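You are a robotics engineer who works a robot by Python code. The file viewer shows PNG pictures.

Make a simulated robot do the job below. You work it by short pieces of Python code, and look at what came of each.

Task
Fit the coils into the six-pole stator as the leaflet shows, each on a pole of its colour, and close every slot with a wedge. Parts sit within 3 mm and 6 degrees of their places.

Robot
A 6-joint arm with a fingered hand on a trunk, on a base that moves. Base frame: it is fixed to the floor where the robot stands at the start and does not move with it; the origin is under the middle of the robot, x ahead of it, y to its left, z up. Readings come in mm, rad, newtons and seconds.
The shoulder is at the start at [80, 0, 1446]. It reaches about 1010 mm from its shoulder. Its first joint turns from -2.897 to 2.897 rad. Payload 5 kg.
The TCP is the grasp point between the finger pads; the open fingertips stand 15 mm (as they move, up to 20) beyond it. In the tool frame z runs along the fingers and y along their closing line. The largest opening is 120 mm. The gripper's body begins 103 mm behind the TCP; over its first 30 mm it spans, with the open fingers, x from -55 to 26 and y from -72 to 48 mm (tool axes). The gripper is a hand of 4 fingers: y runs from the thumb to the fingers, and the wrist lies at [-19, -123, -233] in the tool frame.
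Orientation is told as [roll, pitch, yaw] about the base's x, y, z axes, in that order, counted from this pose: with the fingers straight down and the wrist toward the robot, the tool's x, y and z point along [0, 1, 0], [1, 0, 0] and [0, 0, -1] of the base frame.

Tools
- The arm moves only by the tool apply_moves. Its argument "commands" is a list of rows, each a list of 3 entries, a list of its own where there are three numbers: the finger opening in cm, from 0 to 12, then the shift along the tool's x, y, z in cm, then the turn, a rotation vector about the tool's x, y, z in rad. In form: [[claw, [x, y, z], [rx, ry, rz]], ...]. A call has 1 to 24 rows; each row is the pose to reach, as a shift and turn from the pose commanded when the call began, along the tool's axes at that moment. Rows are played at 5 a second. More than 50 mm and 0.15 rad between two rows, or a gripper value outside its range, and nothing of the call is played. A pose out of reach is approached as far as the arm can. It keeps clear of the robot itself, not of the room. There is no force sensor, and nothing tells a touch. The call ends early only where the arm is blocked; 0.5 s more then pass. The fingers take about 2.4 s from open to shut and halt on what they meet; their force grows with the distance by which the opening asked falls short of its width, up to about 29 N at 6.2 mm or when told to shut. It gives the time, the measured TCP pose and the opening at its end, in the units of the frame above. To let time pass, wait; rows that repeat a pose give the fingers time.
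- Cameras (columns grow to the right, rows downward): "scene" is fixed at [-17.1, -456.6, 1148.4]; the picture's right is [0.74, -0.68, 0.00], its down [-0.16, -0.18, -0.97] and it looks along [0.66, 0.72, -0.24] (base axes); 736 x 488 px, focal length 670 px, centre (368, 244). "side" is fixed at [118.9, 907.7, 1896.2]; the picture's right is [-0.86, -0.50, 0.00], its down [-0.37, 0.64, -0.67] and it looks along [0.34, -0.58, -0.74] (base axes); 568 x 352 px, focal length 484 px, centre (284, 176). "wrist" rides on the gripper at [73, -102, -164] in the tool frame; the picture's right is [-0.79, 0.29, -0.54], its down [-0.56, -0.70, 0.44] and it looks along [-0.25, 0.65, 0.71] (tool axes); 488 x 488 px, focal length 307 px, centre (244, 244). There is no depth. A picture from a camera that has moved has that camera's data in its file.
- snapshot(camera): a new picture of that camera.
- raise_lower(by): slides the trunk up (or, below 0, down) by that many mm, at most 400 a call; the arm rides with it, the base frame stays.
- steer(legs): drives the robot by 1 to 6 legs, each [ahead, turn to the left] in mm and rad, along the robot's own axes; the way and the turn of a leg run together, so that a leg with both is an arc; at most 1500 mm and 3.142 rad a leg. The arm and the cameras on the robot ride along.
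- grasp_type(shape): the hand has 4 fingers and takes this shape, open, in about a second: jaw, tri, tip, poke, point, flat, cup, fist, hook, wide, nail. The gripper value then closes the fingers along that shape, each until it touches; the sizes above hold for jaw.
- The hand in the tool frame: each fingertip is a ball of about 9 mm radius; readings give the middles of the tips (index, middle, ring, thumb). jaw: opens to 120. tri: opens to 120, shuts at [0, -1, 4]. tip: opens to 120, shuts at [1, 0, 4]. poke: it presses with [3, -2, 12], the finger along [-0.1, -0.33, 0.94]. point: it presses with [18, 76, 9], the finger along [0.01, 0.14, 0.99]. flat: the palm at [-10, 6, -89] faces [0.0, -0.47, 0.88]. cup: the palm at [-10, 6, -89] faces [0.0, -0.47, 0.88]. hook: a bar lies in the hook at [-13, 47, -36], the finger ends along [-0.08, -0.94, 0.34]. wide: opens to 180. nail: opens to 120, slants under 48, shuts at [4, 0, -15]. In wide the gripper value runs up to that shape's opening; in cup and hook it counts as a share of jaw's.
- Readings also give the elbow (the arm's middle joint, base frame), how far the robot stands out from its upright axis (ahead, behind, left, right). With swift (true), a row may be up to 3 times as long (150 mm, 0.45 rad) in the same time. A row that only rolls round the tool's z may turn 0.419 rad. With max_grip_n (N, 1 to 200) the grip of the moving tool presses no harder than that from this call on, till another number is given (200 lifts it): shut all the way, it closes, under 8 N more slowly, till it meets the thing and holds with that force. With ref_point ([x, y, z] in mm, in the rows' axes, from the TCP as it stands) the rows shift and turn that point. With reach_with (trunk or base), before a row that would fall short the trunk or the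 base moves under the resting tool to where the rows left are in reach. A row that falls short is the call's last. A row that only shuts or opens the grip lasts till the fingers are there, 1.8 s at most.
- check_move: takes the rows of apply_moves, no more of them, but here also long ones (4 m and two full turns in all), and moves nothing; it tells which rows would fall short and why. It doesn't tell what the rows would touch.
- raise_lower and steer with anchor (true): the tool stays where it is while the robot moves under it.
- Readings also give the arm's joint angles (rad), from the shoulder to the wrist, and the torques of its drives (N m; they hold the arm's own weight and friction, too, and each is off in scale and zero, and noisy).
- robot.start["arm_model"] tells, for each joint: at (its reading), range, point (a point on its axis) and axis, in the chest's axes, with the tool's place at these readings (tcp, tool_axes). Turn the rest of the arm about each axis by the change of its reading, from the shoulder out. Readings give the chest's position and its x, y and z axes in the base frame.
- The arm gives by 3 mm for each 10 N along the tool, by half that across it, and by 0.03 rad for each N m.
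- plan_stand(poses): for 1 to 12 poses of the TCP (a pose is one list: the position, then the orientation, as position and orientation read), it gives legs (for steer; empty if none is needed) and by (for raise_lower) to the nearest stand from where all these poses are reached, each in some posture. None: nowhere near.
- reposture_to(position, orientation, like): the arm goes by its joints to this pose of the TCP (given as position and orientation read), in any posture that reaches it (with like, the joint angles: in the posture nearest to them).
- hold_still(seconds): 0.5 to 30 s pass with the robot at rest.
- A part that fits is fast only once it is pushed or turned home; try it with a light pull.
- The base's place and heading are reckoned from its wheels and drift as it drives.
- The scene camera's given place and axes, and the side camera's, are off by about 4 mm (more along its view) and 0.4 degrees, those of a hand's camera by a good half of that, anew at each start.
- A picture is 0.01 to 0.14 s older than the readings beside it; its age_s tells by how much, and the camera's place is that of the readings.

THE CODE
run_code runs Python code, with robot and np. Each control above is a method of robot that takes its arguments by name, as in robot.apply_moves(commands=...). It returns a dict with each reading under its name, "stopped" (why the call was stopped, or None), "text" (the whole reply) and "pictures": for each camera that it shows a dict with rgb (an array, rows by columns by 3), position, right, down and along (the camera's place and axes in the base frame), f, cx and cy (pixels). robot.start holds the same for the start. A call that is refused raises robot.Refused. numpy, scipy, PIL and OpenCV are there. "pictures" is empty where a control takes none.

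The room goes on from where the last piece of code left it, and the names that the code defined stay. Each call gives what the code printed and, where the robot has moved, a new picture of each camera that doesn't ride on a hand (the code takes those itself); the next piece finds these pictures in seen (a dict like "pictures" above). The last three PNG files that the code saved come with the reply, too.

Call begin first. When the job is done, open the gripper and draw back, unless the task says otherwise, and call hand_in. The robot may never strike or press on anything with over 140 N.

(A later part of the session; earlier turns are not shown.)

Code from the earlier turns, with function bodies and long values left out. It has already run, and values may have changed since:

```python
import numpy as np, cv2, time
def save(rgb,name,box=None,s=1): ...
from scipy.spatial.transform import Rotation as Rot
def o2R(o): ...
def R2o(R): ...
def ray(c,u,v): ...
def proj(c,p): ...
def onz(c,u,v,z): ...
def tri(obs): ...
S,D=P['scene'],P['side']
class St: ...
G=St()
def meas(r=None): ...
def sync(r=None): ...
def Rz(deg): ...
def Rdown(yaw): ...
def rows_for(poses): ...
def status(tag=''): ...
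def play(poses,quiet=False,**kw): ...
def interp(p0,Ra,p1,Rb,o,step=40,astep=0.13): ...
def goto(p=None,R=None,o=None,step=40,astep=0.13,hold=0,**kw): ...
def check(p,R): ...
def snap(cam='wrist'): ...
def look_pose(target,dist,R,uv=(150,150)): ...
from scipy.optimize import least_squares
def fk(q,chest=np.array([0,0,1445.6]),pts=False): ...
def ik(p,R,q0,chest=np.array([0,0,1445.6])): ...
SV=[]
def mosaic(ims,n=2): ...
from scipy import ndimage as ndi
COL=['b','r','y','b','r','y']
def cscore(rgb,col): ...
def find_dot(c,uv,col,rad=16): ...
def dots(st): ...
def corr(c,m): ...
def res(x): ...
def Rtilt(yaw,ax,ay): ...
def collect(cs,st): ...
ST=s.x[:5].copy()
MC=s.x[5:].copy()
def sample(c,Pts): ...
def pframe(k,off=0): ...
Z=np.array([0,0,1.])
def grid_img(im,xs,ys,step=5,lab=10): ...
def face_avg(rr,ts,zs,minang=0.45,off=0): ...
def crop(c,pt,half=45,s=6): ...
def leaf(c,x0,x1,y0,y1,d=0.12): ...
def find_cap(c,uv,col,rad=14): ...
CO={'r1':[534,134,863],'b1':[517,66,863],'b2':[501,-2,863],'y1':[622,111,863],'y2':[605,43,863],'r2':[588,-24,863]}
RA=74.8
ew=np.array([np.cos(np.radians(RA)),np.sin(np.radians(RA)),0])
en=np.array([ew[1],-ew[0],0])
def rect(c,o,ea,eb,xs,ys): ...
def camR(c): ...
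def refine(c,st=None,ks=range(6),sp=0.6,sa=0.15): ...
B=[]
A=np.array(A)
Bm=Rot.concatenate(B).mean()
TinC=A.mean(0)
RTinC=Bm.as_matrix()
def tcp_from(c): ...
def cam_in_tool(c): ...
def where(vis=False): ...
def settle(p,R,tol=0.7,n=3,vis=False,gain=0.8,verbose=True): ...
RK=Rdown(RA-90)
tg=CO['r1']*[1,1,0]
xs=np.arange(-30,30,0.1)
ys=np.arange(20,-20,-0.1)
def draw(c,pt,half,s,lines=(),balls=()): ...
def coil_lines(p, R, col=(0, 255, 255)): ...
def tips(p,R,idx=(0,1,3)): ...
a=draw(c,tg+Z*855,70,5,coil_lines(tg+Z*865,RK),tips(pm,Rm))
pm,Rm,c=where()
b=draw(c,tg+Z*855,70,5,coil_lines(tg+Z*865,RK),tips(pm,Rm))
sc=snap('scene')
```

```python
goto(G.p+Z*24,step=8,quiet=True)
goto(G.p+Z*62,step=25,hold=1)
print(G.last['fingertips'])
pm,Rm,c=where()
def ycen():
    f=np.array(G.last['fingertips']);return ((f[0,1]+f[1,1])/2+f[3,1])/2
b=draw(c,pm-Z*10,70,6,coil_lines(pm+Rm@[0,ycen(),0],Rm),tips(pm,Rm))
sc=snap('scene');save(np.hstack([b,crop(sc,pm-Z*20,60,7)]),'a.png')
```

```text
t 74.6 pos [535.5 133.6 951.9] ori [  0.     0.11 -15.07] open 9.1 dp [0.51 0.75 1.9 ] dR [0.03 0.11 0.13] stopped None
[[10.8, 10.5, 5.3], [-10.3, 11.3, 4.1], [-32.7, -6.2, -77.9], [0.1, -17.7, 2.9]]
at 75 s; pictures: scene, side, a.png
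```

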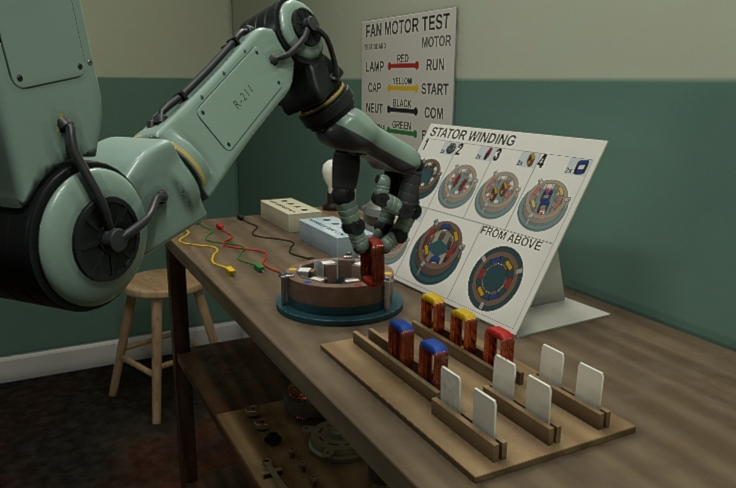

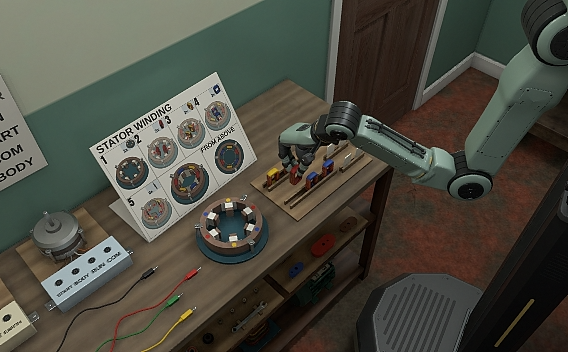

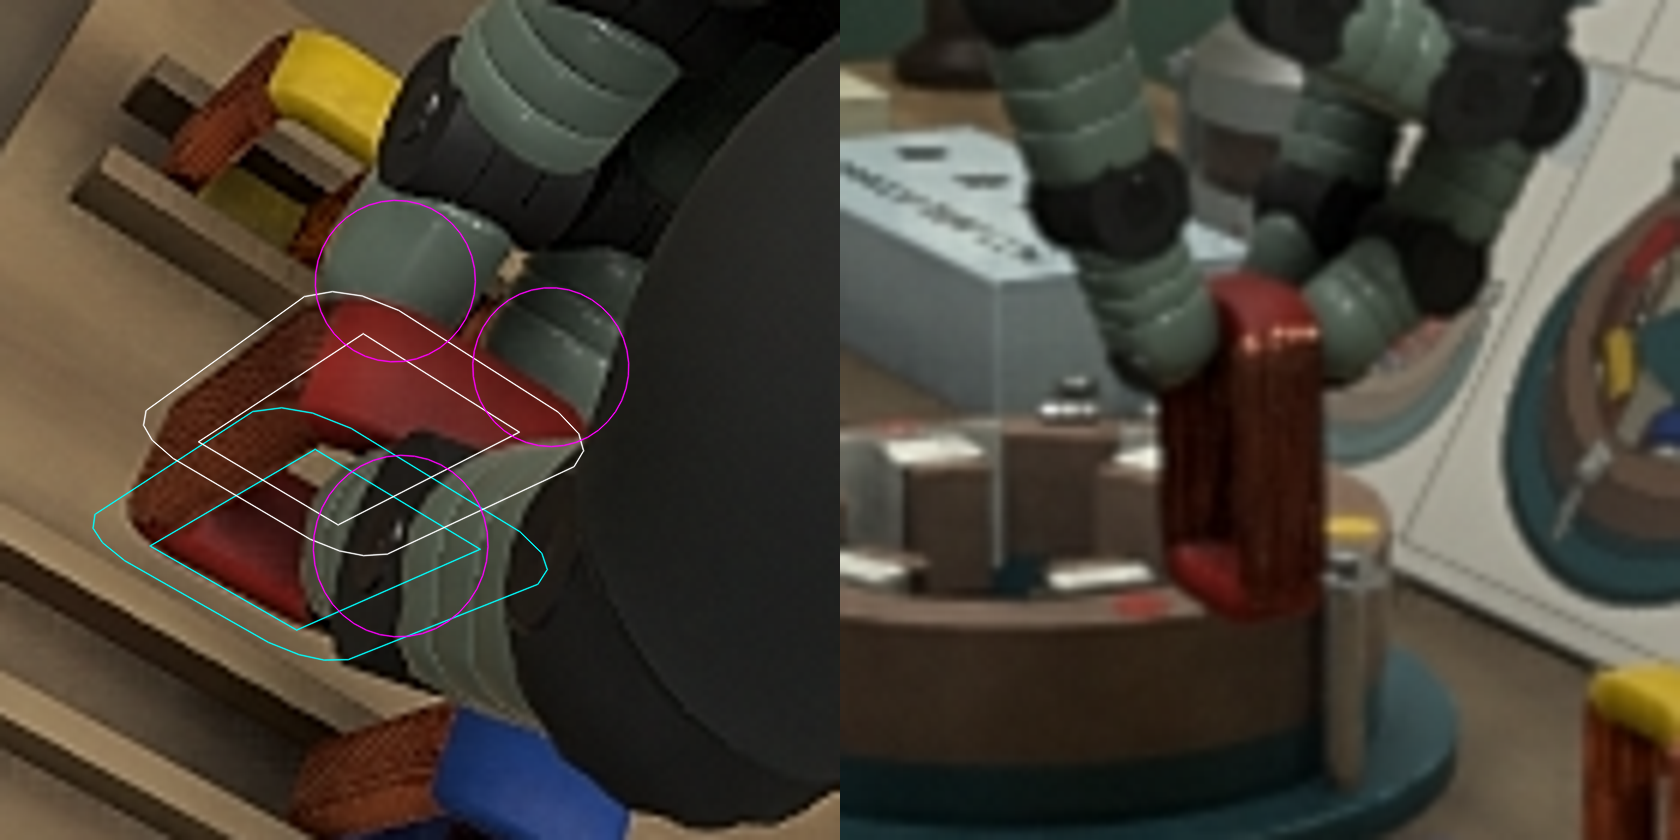

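```python
S0=dict(S)
def dot_small(c,uv,col):
    u,v=int(uv[0]),int(uv[1]);sc=cscore(c['rgb'],col)[v-7:v+8,u-10:u+11]
    j,i=np.unravel_index(ndi.uniform_filter(sc,(1,3)).argmax(),sc.shape)
    bg=np.median(sc);w=np.clip((sc-bg)/(sc.max()-bg)-0.35,0,1)
    lab,_=ndi.label(w>0);w=w*(lab==lab[j,i]);cy,cx=ndi.center_of_mass(w)
    return np.array([u-10+cx+.5,v-7+cy+.5])
man={0:(368,261.5),2:(292,269.5),3:(307.5,282.3),4:(357.7,284.5),5:(387.5,273.5)}
ob=[(dots(ST)[k],dot_small(S0,uv,COL[k])) for k,uv in man.items() if k!=0];print(ob)
ob2=[(np.array([493.63,191.03,805]),np.array([320.7,344.8]))]
def f(m):
    cc=corr(S0,m);return np.r_[np.concatenate([(proj(cc,p)-uv)/0.15 for p,uv in ob]),np.concatenate([(proj(cc,p)-uv)/1.0 for p,uv in ob2]),m[:2]/4,m[2]/7,m[3:]/0.4]
q=least_squares(f,np.zeros(6));MS=q.x;print(MS,f(MS))
SC=corr(S0,MS)
def circ(r_,z,n=90):
    a=np.linspace(0,2*np.pi,n);return np.stack([ST[0]+r_*np.cos(a),ST[1]+r_*np.sin(a),z+0*a],1)
def pole_lines(k):
    o,er,et=pframe(k);f=lambda r_,t,z:o+r_*er+t*et+z*Z
    return [([f(65,10.3,855.5),f(48.2,10.3,855.5),f(48.2,-10.3,855.5),f(65,-10.3,855.5)],(0,255,0)),([f(40,8,825),f(40,8,855),f(40,-8,855),f(40,-8,825)],(0,255,0))]
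L=[(circ(84,855),(0,255,255)),(circ(84,825),(0,255,255))]+sum([pole_lines(k) for k in range(6)],[])
save(draw(SC,[ST[0],ST[1],845],70,9,L),'a.png')
goto([600,260,965],Rdown(48),hold=1)
p1,R1,c1=where(True);s1=corr(snap('scene'),MS)
goto([600,260,965],Rdown(-41),hold=1)
p2,R2,c2=where(True);s2=corr(snap('scene'),MS)
print(c1.get('nd'),c2.get('nd'))
ims=[draw(s_,p_-Z*25,40,9,coil_lines(p_+R_@[0,ycen(),0],R_),tips(p_,R_)) for s_,p_,R_ in((s1,p1,R1),(s2,p2,R2))]
save(np.hstack(ims),'b.png')
```

```text
[(array([581.75, 369.29, 855.03]), array([292.7 , 269.03])), (array([556.39, 298.59, 855.03]), array([307.5 , 282.17])), (array([604.94, 241.28, 855.03]), array([358.  , 284.61])), (array([678.85, 254.67, 855.03]), array([387.95, 273.3 ]))]
[-1.86  1.61  0.09 -0.05  0.19 -0.5 ] [ 0.53  0.17 -0.31  0.25 -0.   -0.37 -0.1  -0.25 -0.71  1.37 -0.46  0.4   0.01 -0.12  0.47 -1.24]
 t 76.9 pos [601.  259.5 966.5] ori [-0.23 -0.06 48.3 ] open 8.3 dp [ 1.  -0.5  1.5] dR [-0.11 -0.21  0.3 ] stopped None
 t 79.9 pos [601.6 260.  966. ] ori [  0.29   0.   -41.2 ] open 8.4 dp [1.6 0.  1. ] dR [ 0.22 -0.19 -0.2 ] stopped None
[1, 2, 3, 4] [0, 2, 3, 5]
at 80 s; pictures: scene, side, a.png, b.png
```

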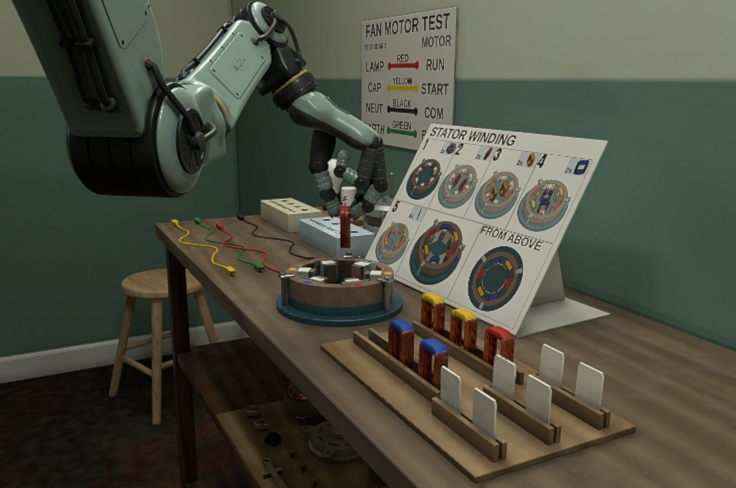

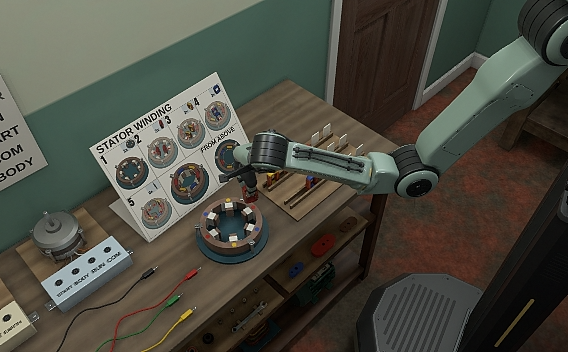

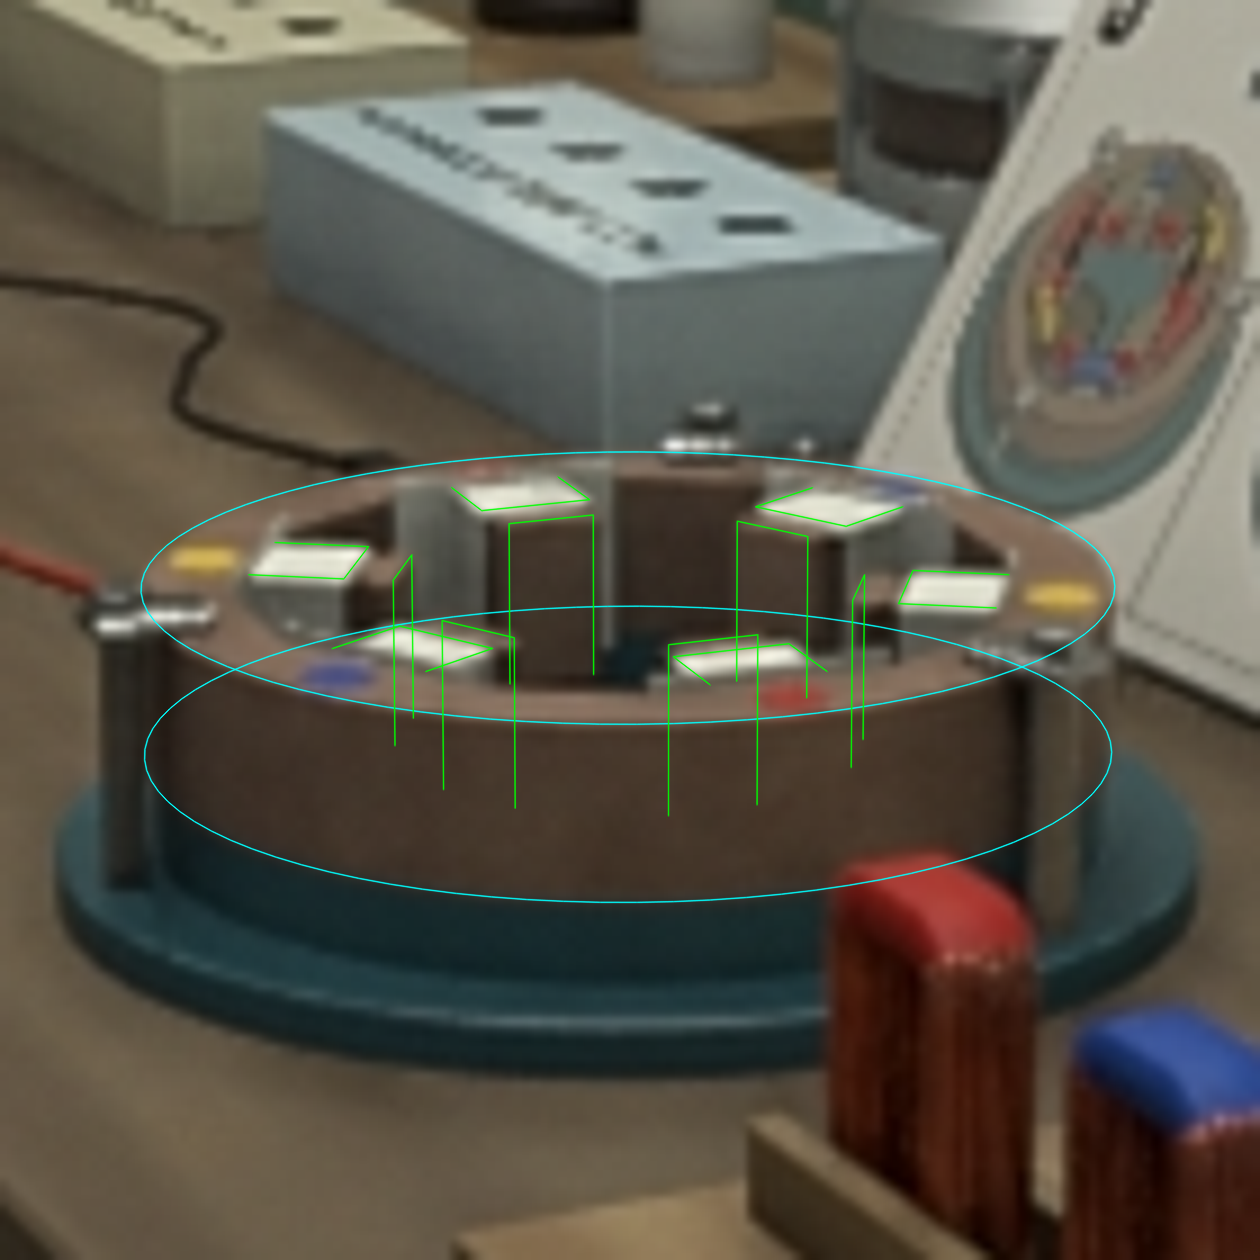

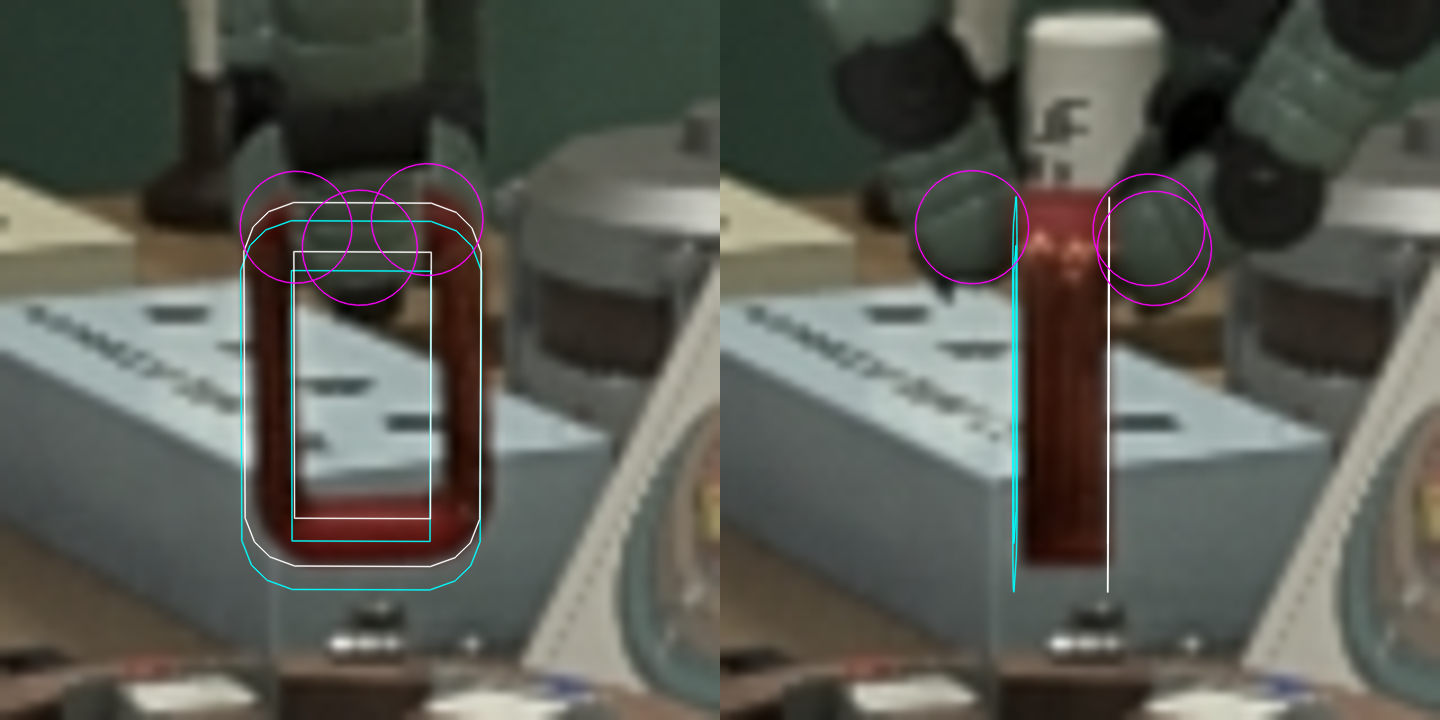

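```python
def edges1d(prof,xs,guess,signs,w=3.0):
    g=ndi.gaussian_filter1d(prof,0.4/abs(xs[1]-xs[0]),order=1);out=[]
    for x0,sg in zip(guess,signs):
        m=np.abs(xs-x0)<w;gg=np.clip(g*sg,0,None)*m;gg=np.clip(gg-0.5*gg.max(),0,None)
        out.append((gg*xs).sum()/max(gg.sum(),1e-9))
    return np.array(out)
def lum(im): return im[...,1]*0.5+im[...,2]*0.5
def coil_meas(sv,show='a.png'):
    (s1,p1,R1),(s2,p2,R2)=sv;y0=ycen()
    xs=np.arange(-30,30,0.1);zs=np.arange(-10,66,0.1)
    A=rect(s1,p1+R1@[0,y0,0],R1[:,0],R1[:,2],xs,zs);B=rect(s2,p2,R2[:,1],R2[:,2],xs,zs)
    X=[];Y=[];zz=(24,30,36,42)
    for z in zz:
        m=np.abs(zs-z)<3
        e=edges1d(lum(A[m]).mean(0),xs,np.array([-19,-11,11,19])-0.5,[-1,1,-1,1],3.8);X.append(e.mean())
        e2=edges1d(lum(B[m]).mean(0),xs,[y0-7,y0+7],[-1,1],4.5);Y.append(e2.mean());print(z,e,e2)
    px=np.polyfit(zz,X,1);py=np.polyfit(zz,Y,1)
    m=np.abs(xs-np.polyval(px,50))<6;ez=edges1d(lum(A[:,m]).mean(1),zs,[47,58],[-1,1],4.5)
    print('x at z=28: %.2f slope %.1f deg; y: %.2f slope %.1f deg; window bottom/bottom edges'%(np.polyval(px,28),np.degrees(px[0]),np.polyval(py,28),np.degrees(py[0])),ez,'mean',ez.mean())
    if show: save(np.hstack([grid_img(A*1.4,xs,zs),grid_img(B*1.4,xs,zs)]),show)
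    return px,py,ez
px,py,ez=coil_meas([(s1,p1,R1),(s2,p2,R2)])
xs=np.arange(-30,30,0.1);ys=np.arange(20,-20,-0.1)
ct=cam_in_tool(c2)
save(np.hstack([grid_img(rect(ct,[0,0,z],np.array([-1.,0,0]),np.array([0,1.,0]),xs,ys)*1.5,xs,ys) for z in (-1,48)]),'b.png')
```

```text
24 [-20.51 -12.13  10.68  17.82] [-10.1    4.03]
30 [-20.28 -12.68  10.57  17.33] [-10.13   4.12]
36 [-20.67 -12.97  10.32  17.26] [-10.25   4.36]
42 [-20.95 -13.02   9.78  17.2 ] [-10.13   4.4 ]
x at z=28: -1.19 slope -2.3 deg; y: -3.01 slope 0.5 deg; window bottom/bottom edges [45.93 57.87] mean 51.902769148166875
at 80 s; pictures: a.png, b.png
```

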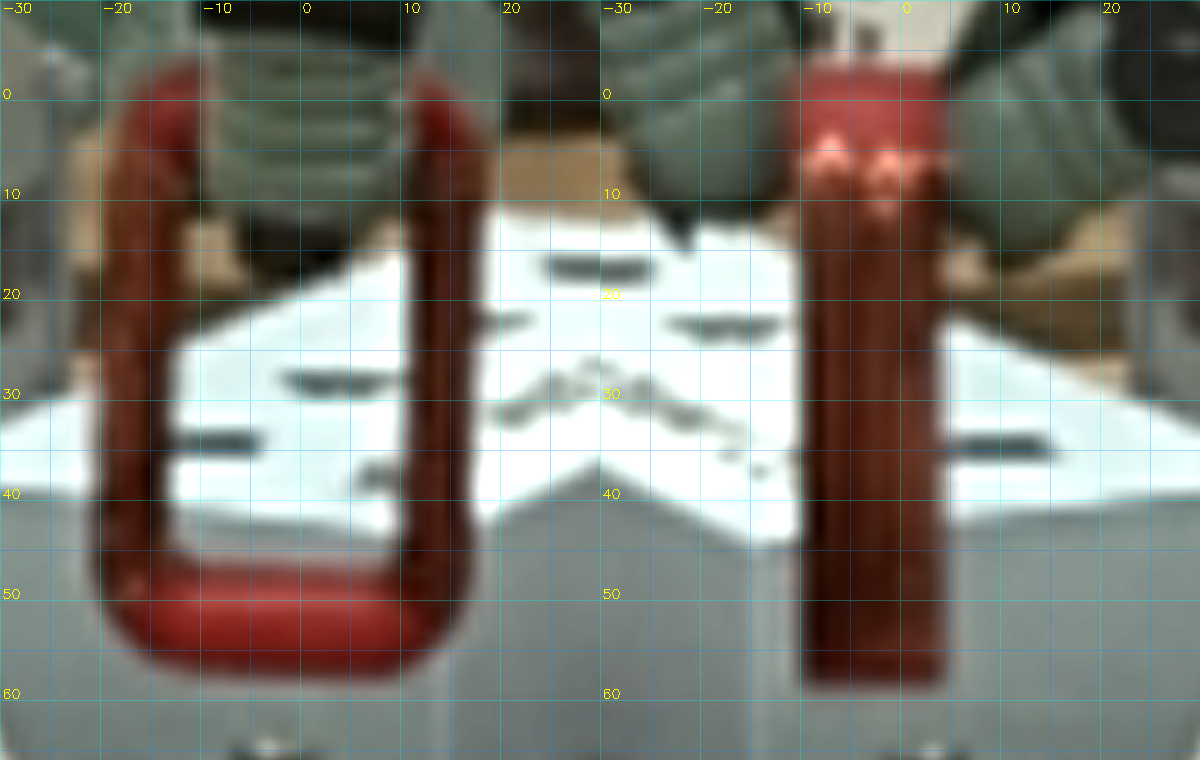

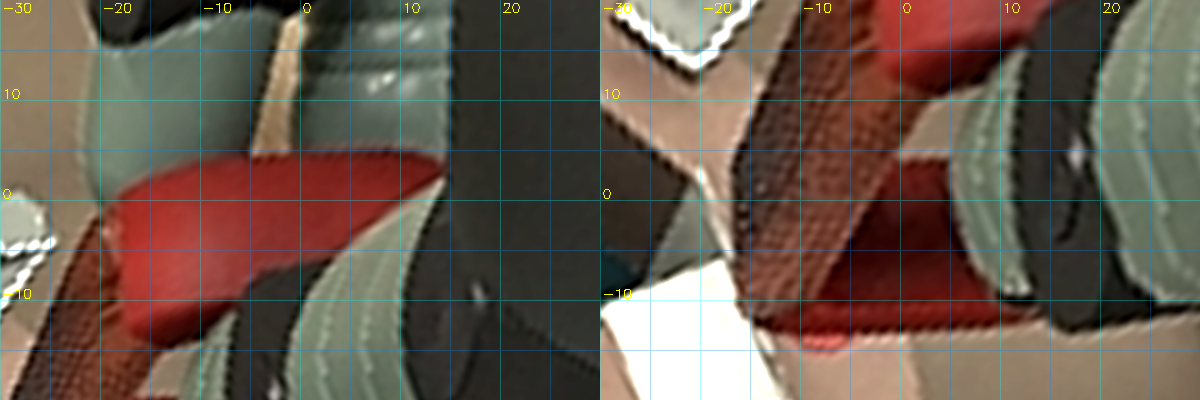

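```python
def frame_from(xv,zv):
    zv=np.array(zv,float);zv/=np.linalg.norm(zv);xv=np.array(xv,float);xv-=zv*(xv@zv);xv/=np.linalg.norm(xv)
    return np.stack([xv,np.cross(zv,xv),zv],1)
H=St();H.R=frame_from([1,-0.03,0],[-0.033,0.008,1]);H.p=np.array([-1.2,-3.0,27.5])
def pyaw(k,off=0):
    y=(ST[3]+60*k+off+65)%180-65;return y
def place_pose(k,r_,z,t=0,off=0):
    o,er,et=pframe(k,off);R=Rdown(pyaw(k,off))@H.R.T
    return o+r_*er+t*et+z*Z-R@H.p,R
def in_pole(k,p,R,off=0):
    o,er,et=pframe(k,off);q=p+R@H.p-o;M=np.stack([er,et,Z],1)
    return M.T@q,np.degrees(M.T@Rot.from_matrix(R@H.R@Rdown(pyaw(k,off)).T).as_rotvec())
def coil_lines(p,R,col=(0,255,255)):
    L=[]
    prof=np.array([[-19,21],[-19,-21],[-17.7,-25],[-15,-27.8],[-11.5,-29],[11.5,-29],[15,-27.8],[17.7,-25],[19,-21],[19,21],[17.7,25],[15,27.8],[11.5,29],[-11.5,29],[-15,27.8],[-17.7,25],[-19,21]])
    win=np.array([[-11.5,-21],[11.5,-21],[11.5,21],[-11.5,21],[-11.5,-21]])
    for y in(-7,7):
        for pr in(prof,win): L.append((p+np.stack([pr[:,0],y+0*pr[:,0],pr[:,1]],1)@R.T,col if y<0 else (255,255,255)))
    return L
def view(k,pm,Rm,c,name='a.png',lines=None,off=0):
    L=coil_lines(pm+Rm@H.p,Rm@H.R) if lines is None else lines
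    sc=corr(snap('scene'),MS);ctr=pm+Rm@H.p*0.6
    a=draw(c,ctr,70,5,L+pole_lines(k));b=draw(sc,ctr,50,7,L+pole_lines(k))
    save(np.vstack([np.hstack([a,b]),np.hstack([crop(c,ctr,70,5),crop(sc,ctr,50,7)])]),name)
K=1
p,R=place_pose(K,26,905);print(p,pyaw(K))
goto(p,R,hold=1)
pm,Rm,c=settle(p,R,vis=True,tol=1.0)
p2_,R=place_pose(K,26,843.8)
goto(G.p+p2_-p,step=15,hold=1)
pm,Rm,c=settle(p2_,R,vis=True,tol=0.5)
print(in_pole(K,pm,Rm),G.last['fingertips'])
view(K,pm,Rm,c)
```

```text
[639.98 339.55 932.5 ] 70.27016450657447
 t 83.4 pos [639.5 339.8 933.8] ori [ 1.78  0.29 68.81] open 8.8 dp [-0.48  0.25  1.3 ] dR [ 0.12 -0.17  0.25] stopped None
  settle 0 [-0.24 -0.33 -0.46] [-0.22  0.09 -0.24] [2, 3, 5]
 t 84.9 pos [639.3 339.6 871.4] ori [ 1.78  0.29 68.7 ] open 8.8 dp [-0.68  0.05  0.1 ] dR [ 0.12 -0.17  0.13] stopped None
  settle 0 [ 0.   -0.39 -0.14] [-0.19  0.05 -0.08] [2, 3, 5]
(array([ 26.46,   0.14, 843.93]), array([ 0.02, -0.19,  0.08])) [[11.3, 10.6, 5.4], [-10.7, 12.1, 5.7], [-32.9, -4.8, -78.3], [-0.9, -16.9, 3.0]]
at 85 s; pictures: scene, side, a.png
```

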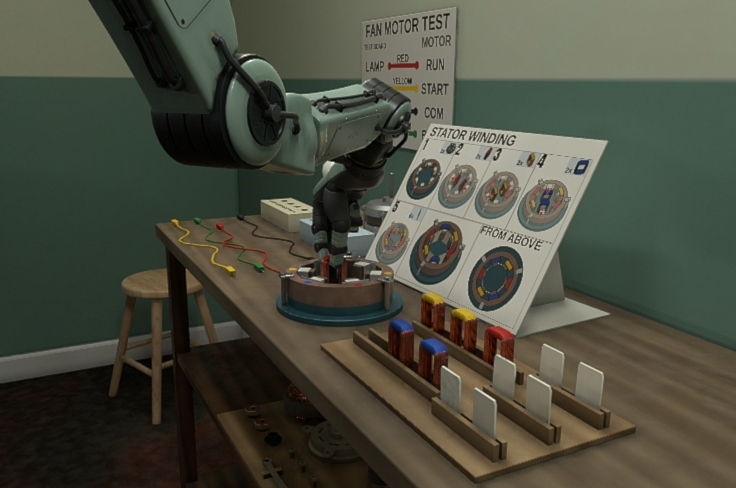

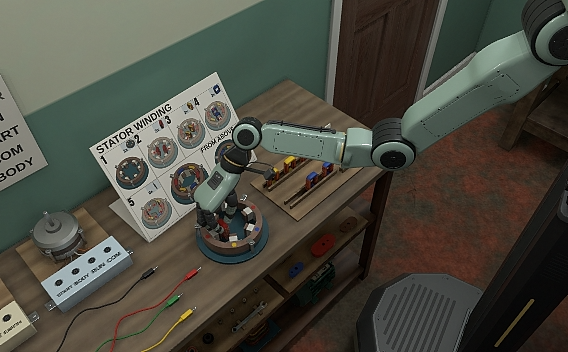

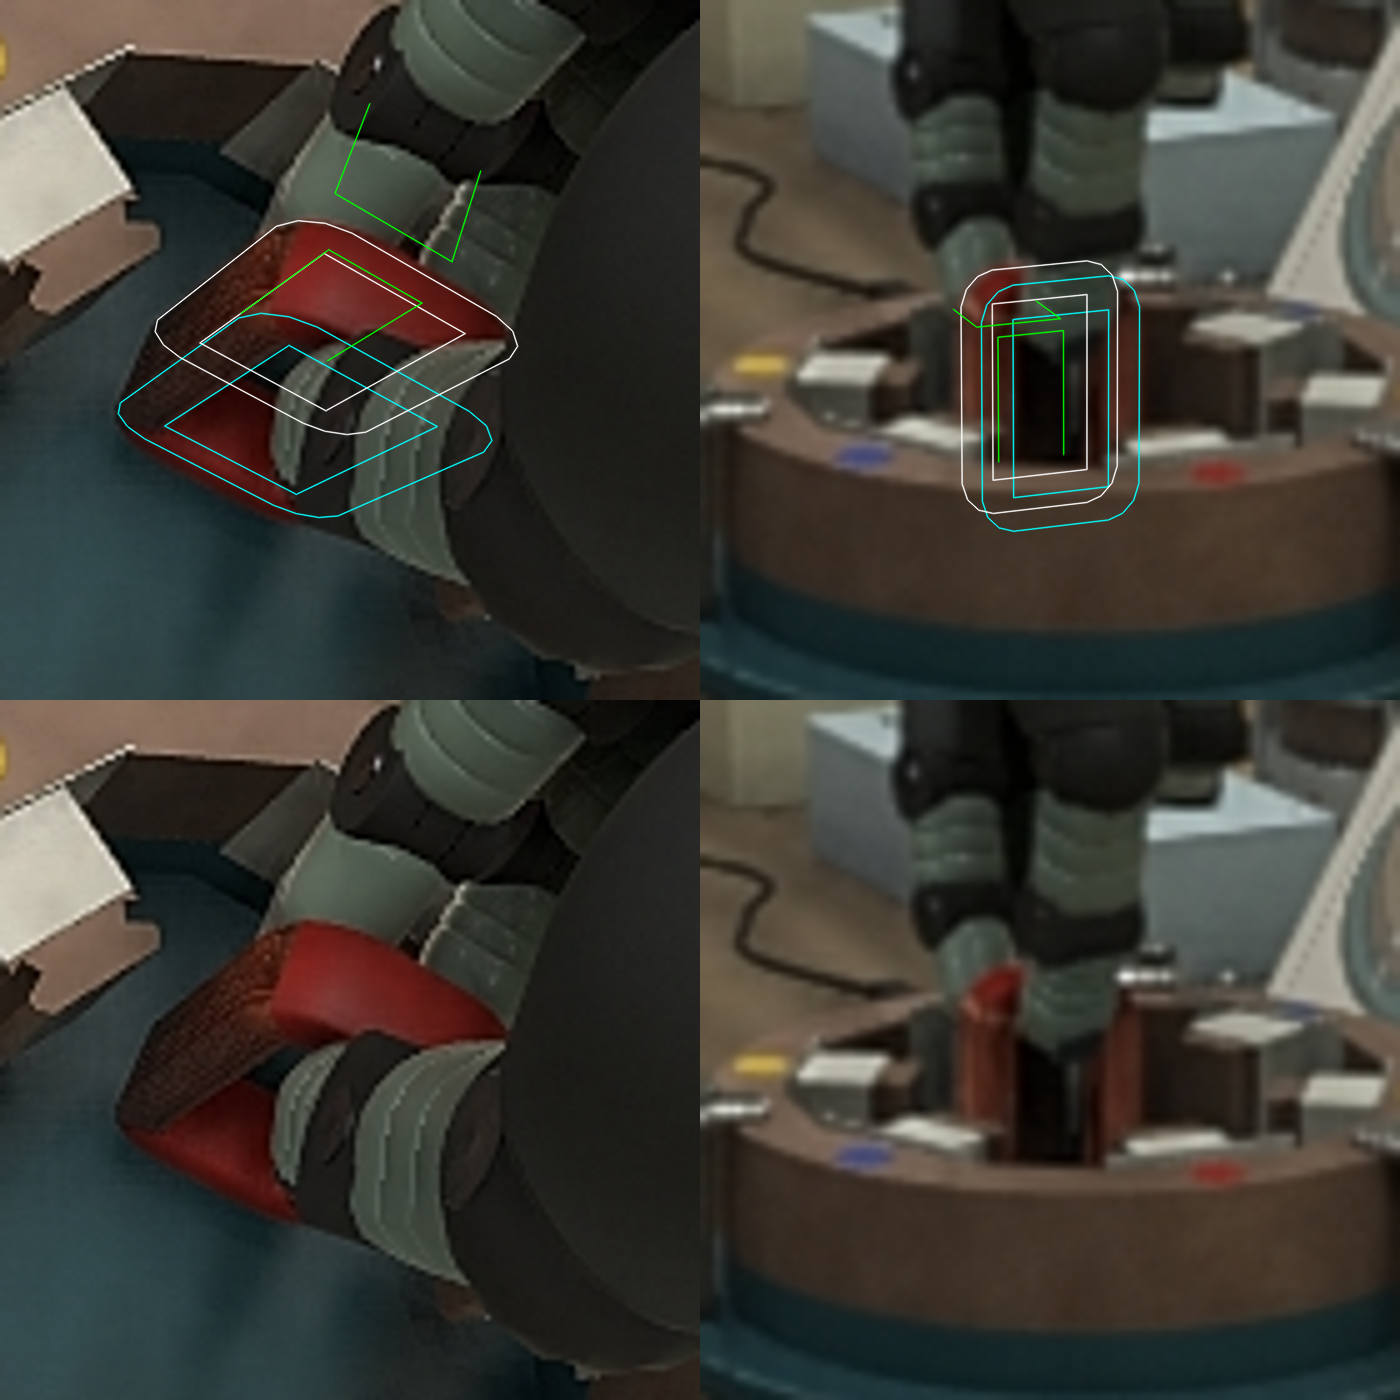

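```python
def slide(k,rs,z,lat=True,gain=0.7,off=0):
    o,er,et=pframe(k,off)
    pm,Rm,c=where(True);q,a=in_pole(k,pm,Rm,off)
    for r_ in rs:
        d=(r_-q[0])*er+gain*((0-q[1])*et*lat+(z-q[2])*Z)
        ok=goto(G.p+d,step=3,hold=1,quiet=True)
        pm,Rm,c=where(True);q,a=in_pole(k,pm,Rm,off);qc,_=in_pole(k,G.p,G.R,off)
        print(r_,'at',q,a,'cmd',qc,c.get('nd'),'open',G.last['opening'],np.array(G.last['fingertips'])[[0,1,3],1:].ravel(),'tq',np.array(G.last['joint torques']))
        if not ok: break
    return pm,Rm,c
pm,Rm,c=slide(K,[31,37,44],843.8)
view(K,pm,Rm,c)
```

```text
31 at [ 30.68   0.06 843.89] [ 0.05 -0.13  0.1 ] cmd [ 30.54  -0.1  843.7 ] [2, 3, 5] open 8.8 [ 10.6   5.4  12.1   5.7 -16.9   3. ] tq [-2.85 22.78 -1.29 11.18  1.04  0.9   0.18]
37 at [ 37.25  -0.22 843.7 ] [ 0.03 -0.28  0.03] cmd [ 36.86  -0.14 843.64] [2, 3] open 9.4 [ 10.6   5.4  10.9   4.8 -18.1   3.1] tq [-2.74 23.64 -1.55 11.04  1.15  1.    0.13]
44 at [ 43.92  -0.44 843.78] [ 0.03 -0.16  0.09] cmd [ 43.61   0.02 843.71] [2, 3] open 9.4 [ 10.6   5.4  10.9   4.8 -18.1   3.1] tq [-2.71 23.78 -1.16 10.89  1.07  1.05  0.13]
at 88 s; pictures: scene, side, a.png
```

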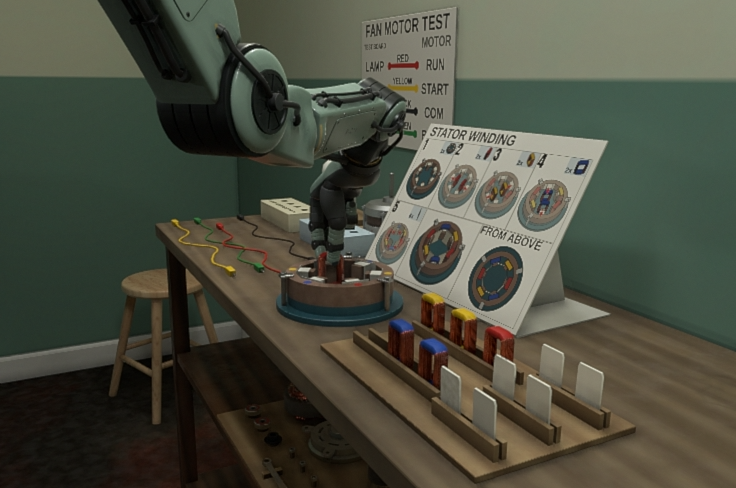

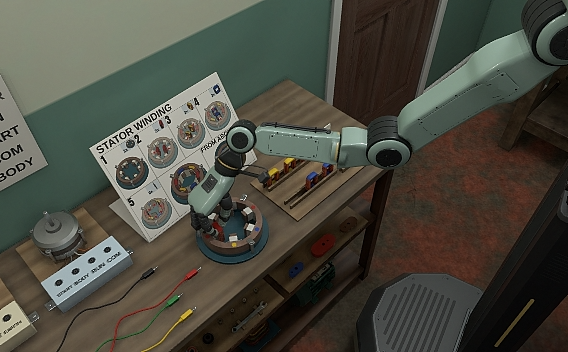

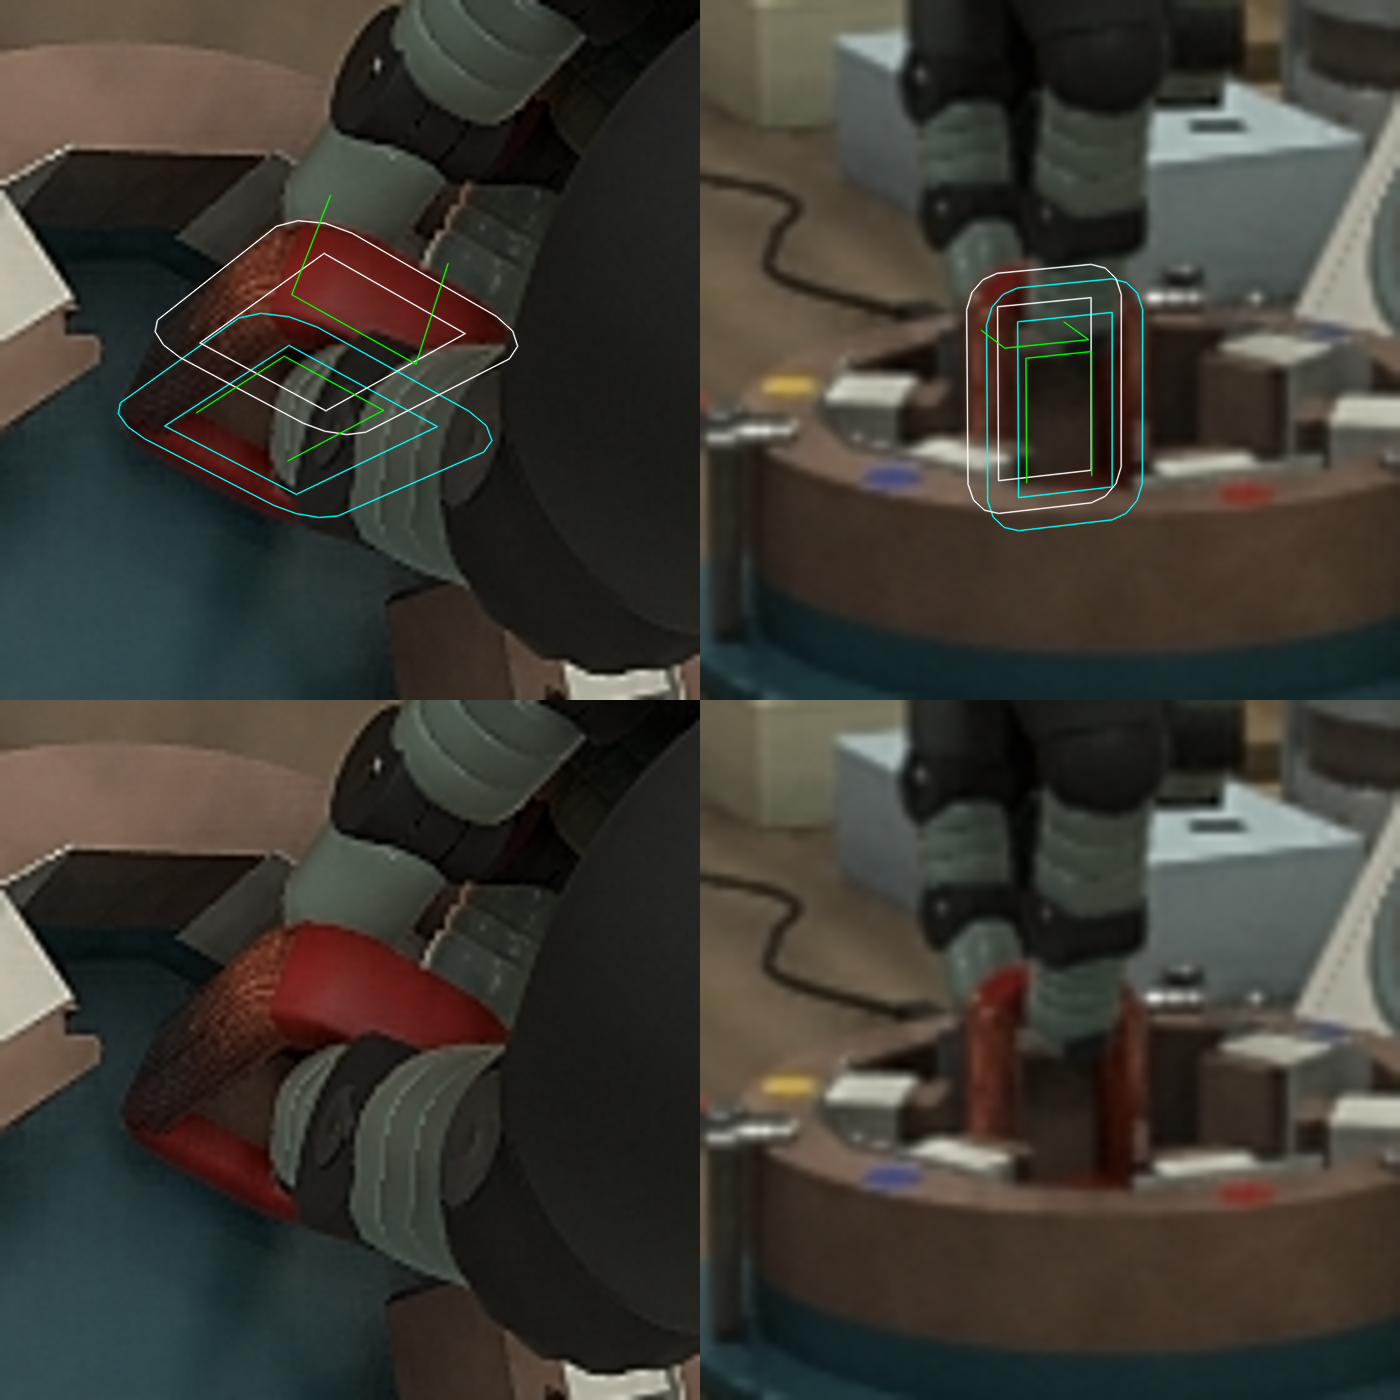

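```python
pm,Rm,c=slide(K,[50,55,57.5,59],843.8)
view(K,pm,Rm,c)
```

```text
50 at [ 49.45   0.86 844.07] [-0.09 -0.19  0.16] cmd [ 49.67   0.31 843.73] [2] open 9.4 [ 10.6   5.4  10.9   4.8 -18.1   3.1] tq [-2.65 23.63 -1.28 11.13  1.    0.95  0.2 ]
55 at [ 56.63  -0.33 843.88] [-0.12 -0.07  0.26] cmd [ 55.22  -0.29 843.54] [0, 2] open 9.4 [ 10.6   5.4  10.9   4.8 -18.1   3.1] tq [-2.45 23.65 -1.36 11.32  1.07  0.95  0.1 ]
57.5 at [ 56.46  -0.4  843.62] [-0.1  -0.1   0.17] cmd [ 56.09  -0.06 843.48] [0, 2] open 8.1 [ 10.7   5.4  11.8   4.6 -18.1   3.1] tq [-2.9  24.02 -1.2  11.12  1.04  0.91  0.16]
59 at [ 58.16  -0.34 844.67] [ 0.05 -0.19  0.11] cmd [ 58.63   0.22 843.61] [0, 2] open 7.2 [ 10.7   5.4  11.1   4.8 -18.1   3.1] tq [-3.52 24.15 -1.48 11.4   1.13  1.09  0.18]
at 91 s; pictures: scene, side, a.png
```

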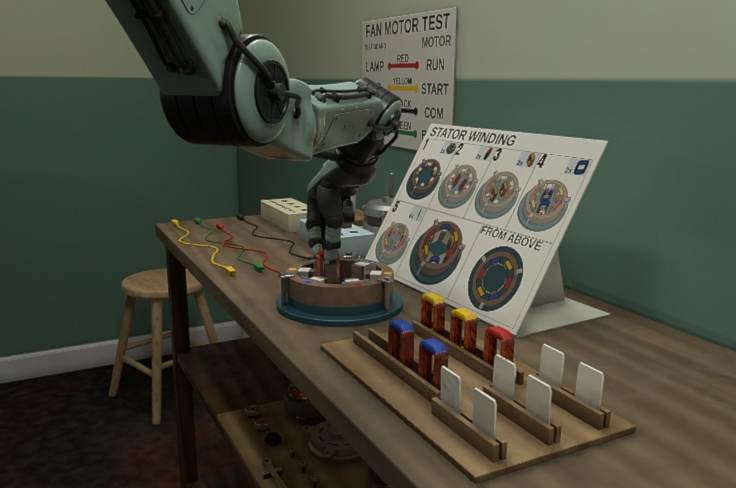

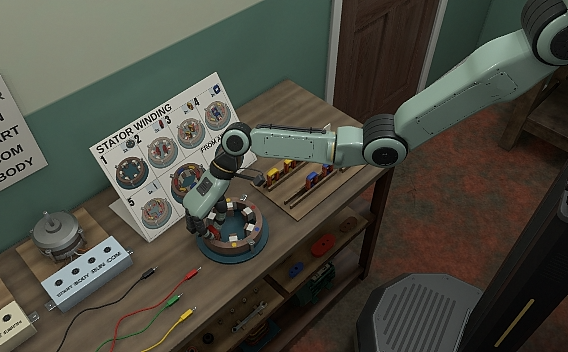

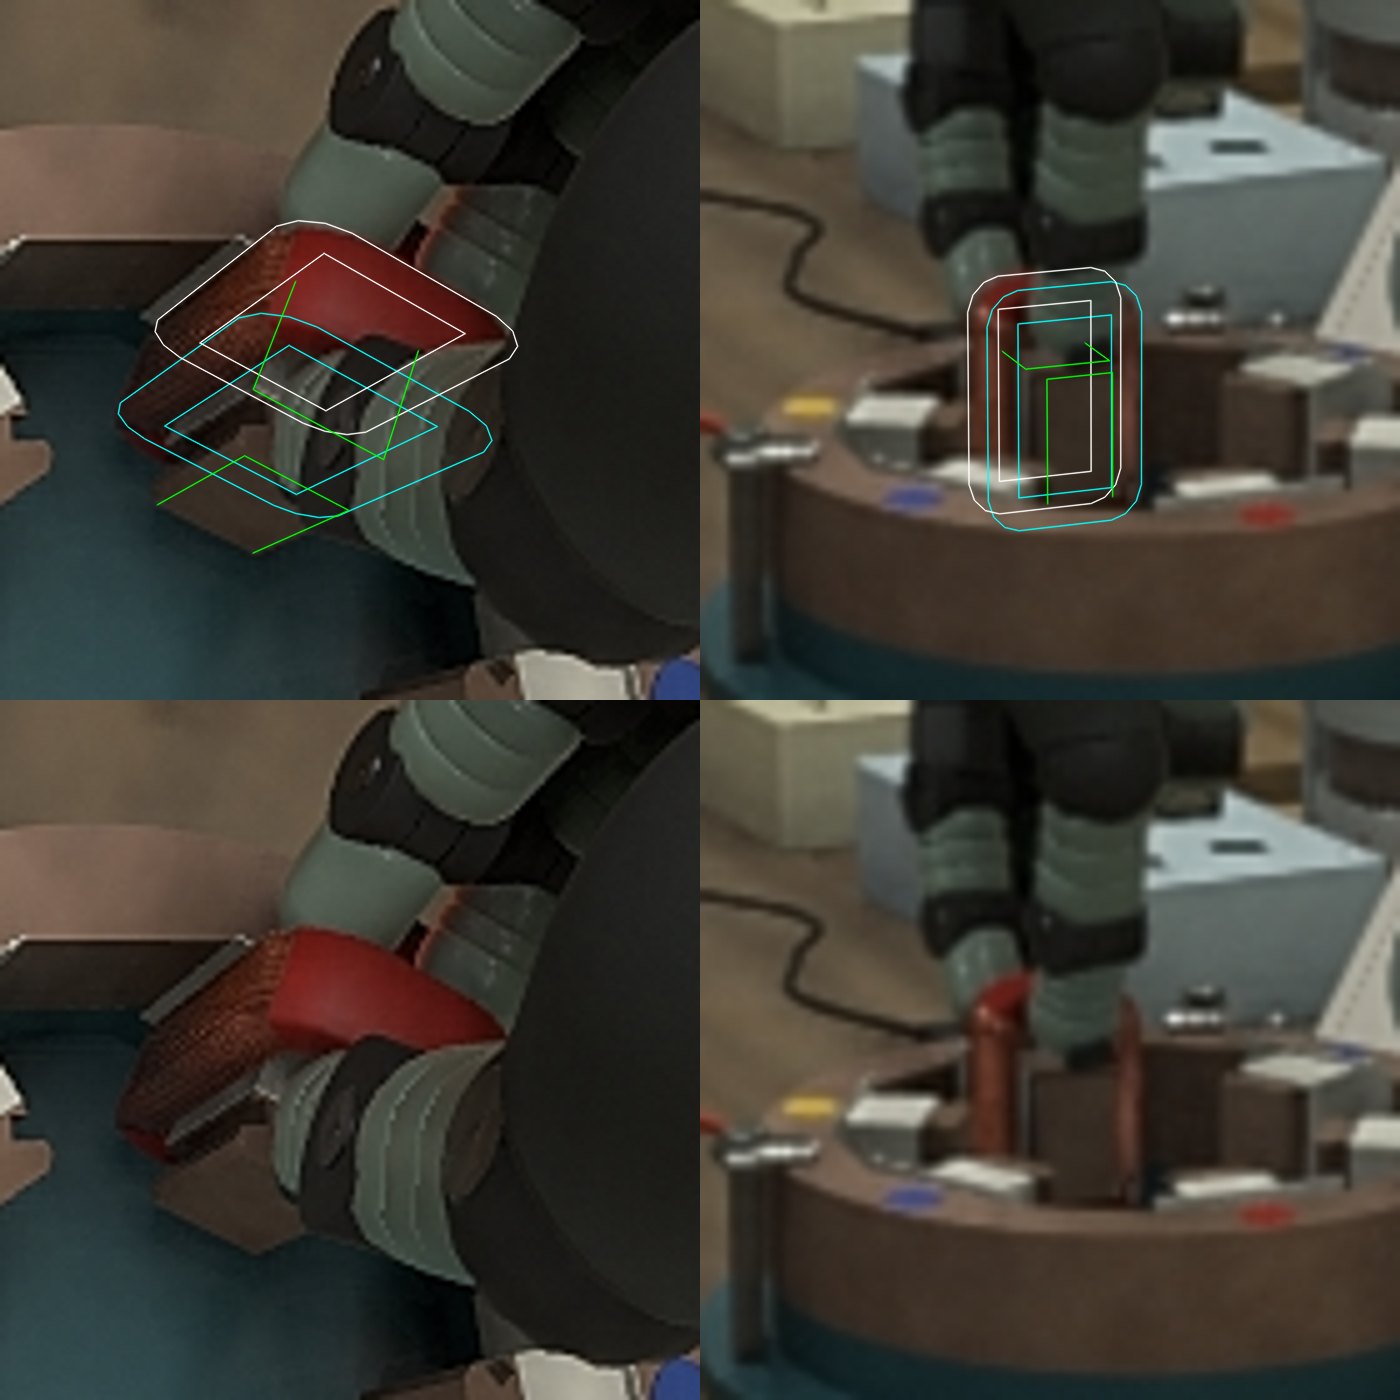

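```python
pm,Rm,c=slide(K,[59.5],843.5)
o,er,et=pframe(K)
goto(o=22,hold=2)
print(G.last['fingertips'])
pm,Rm,c=where(True);view(K,pm,Rm,c,'b.png')
goto(G.p+Z*20,step=8,quiet=True)
def seat_lines(k,r_=57.5,zc=839):
    o,er,et=pframe(k);return coil_lines(o+r_*er+zc*Z,Rdown(pyaw(k)))
def inspect(yaw=40,name='a.png',ks=(),uv=(150,240),extra=[]):
    R=Rdown(yaw);p=look_pose([ST[0],ST[1],858],262,R,uv);p[2]=925
    if G.p[2]<915: goto([G.p[0],G.p[1],925],quiet=True)
    goto(p,R,hold=1,quiet=True)
    pm,Rm,c=where(True);L=sum([seat_lines(k) for k in ks],[])+extra
    save(np.hstack([draw(c,[ST[0],ST[1],850],105,4,L),crop(c,[ST[0],ST[1],850],105,4)]),name);return c
c=inspect(10,ks=[1])
```

```text
59.5 at [ 58.75   0.05 843.21] [-0.13 -0.13 -0.  ] cmd [ 59.98   0.46 842.78] [0, 2] open 7.1 [ 10.7   5.4  11.1   4.8 -18.1   3.1] tq [-3.97 24.79 -1.46 10.9   1.45  1.3   0.13]
 t 93.1 pos [651.6 372.5 871. ] ori [ 1.72  0.23 68.7 ] open 23.9 dp [0.59 0.81 0.72] dR [ 0.15 -0.24  0.13] stopped None
[[11.2, 20.3, 5.4], [-10.5, 20.3, 4.6], [-32.9, -8.8, -66.0], [0.0, -24.5, 2.8]]
at 97 s; pictures: scene, side, b.png, a.png
```

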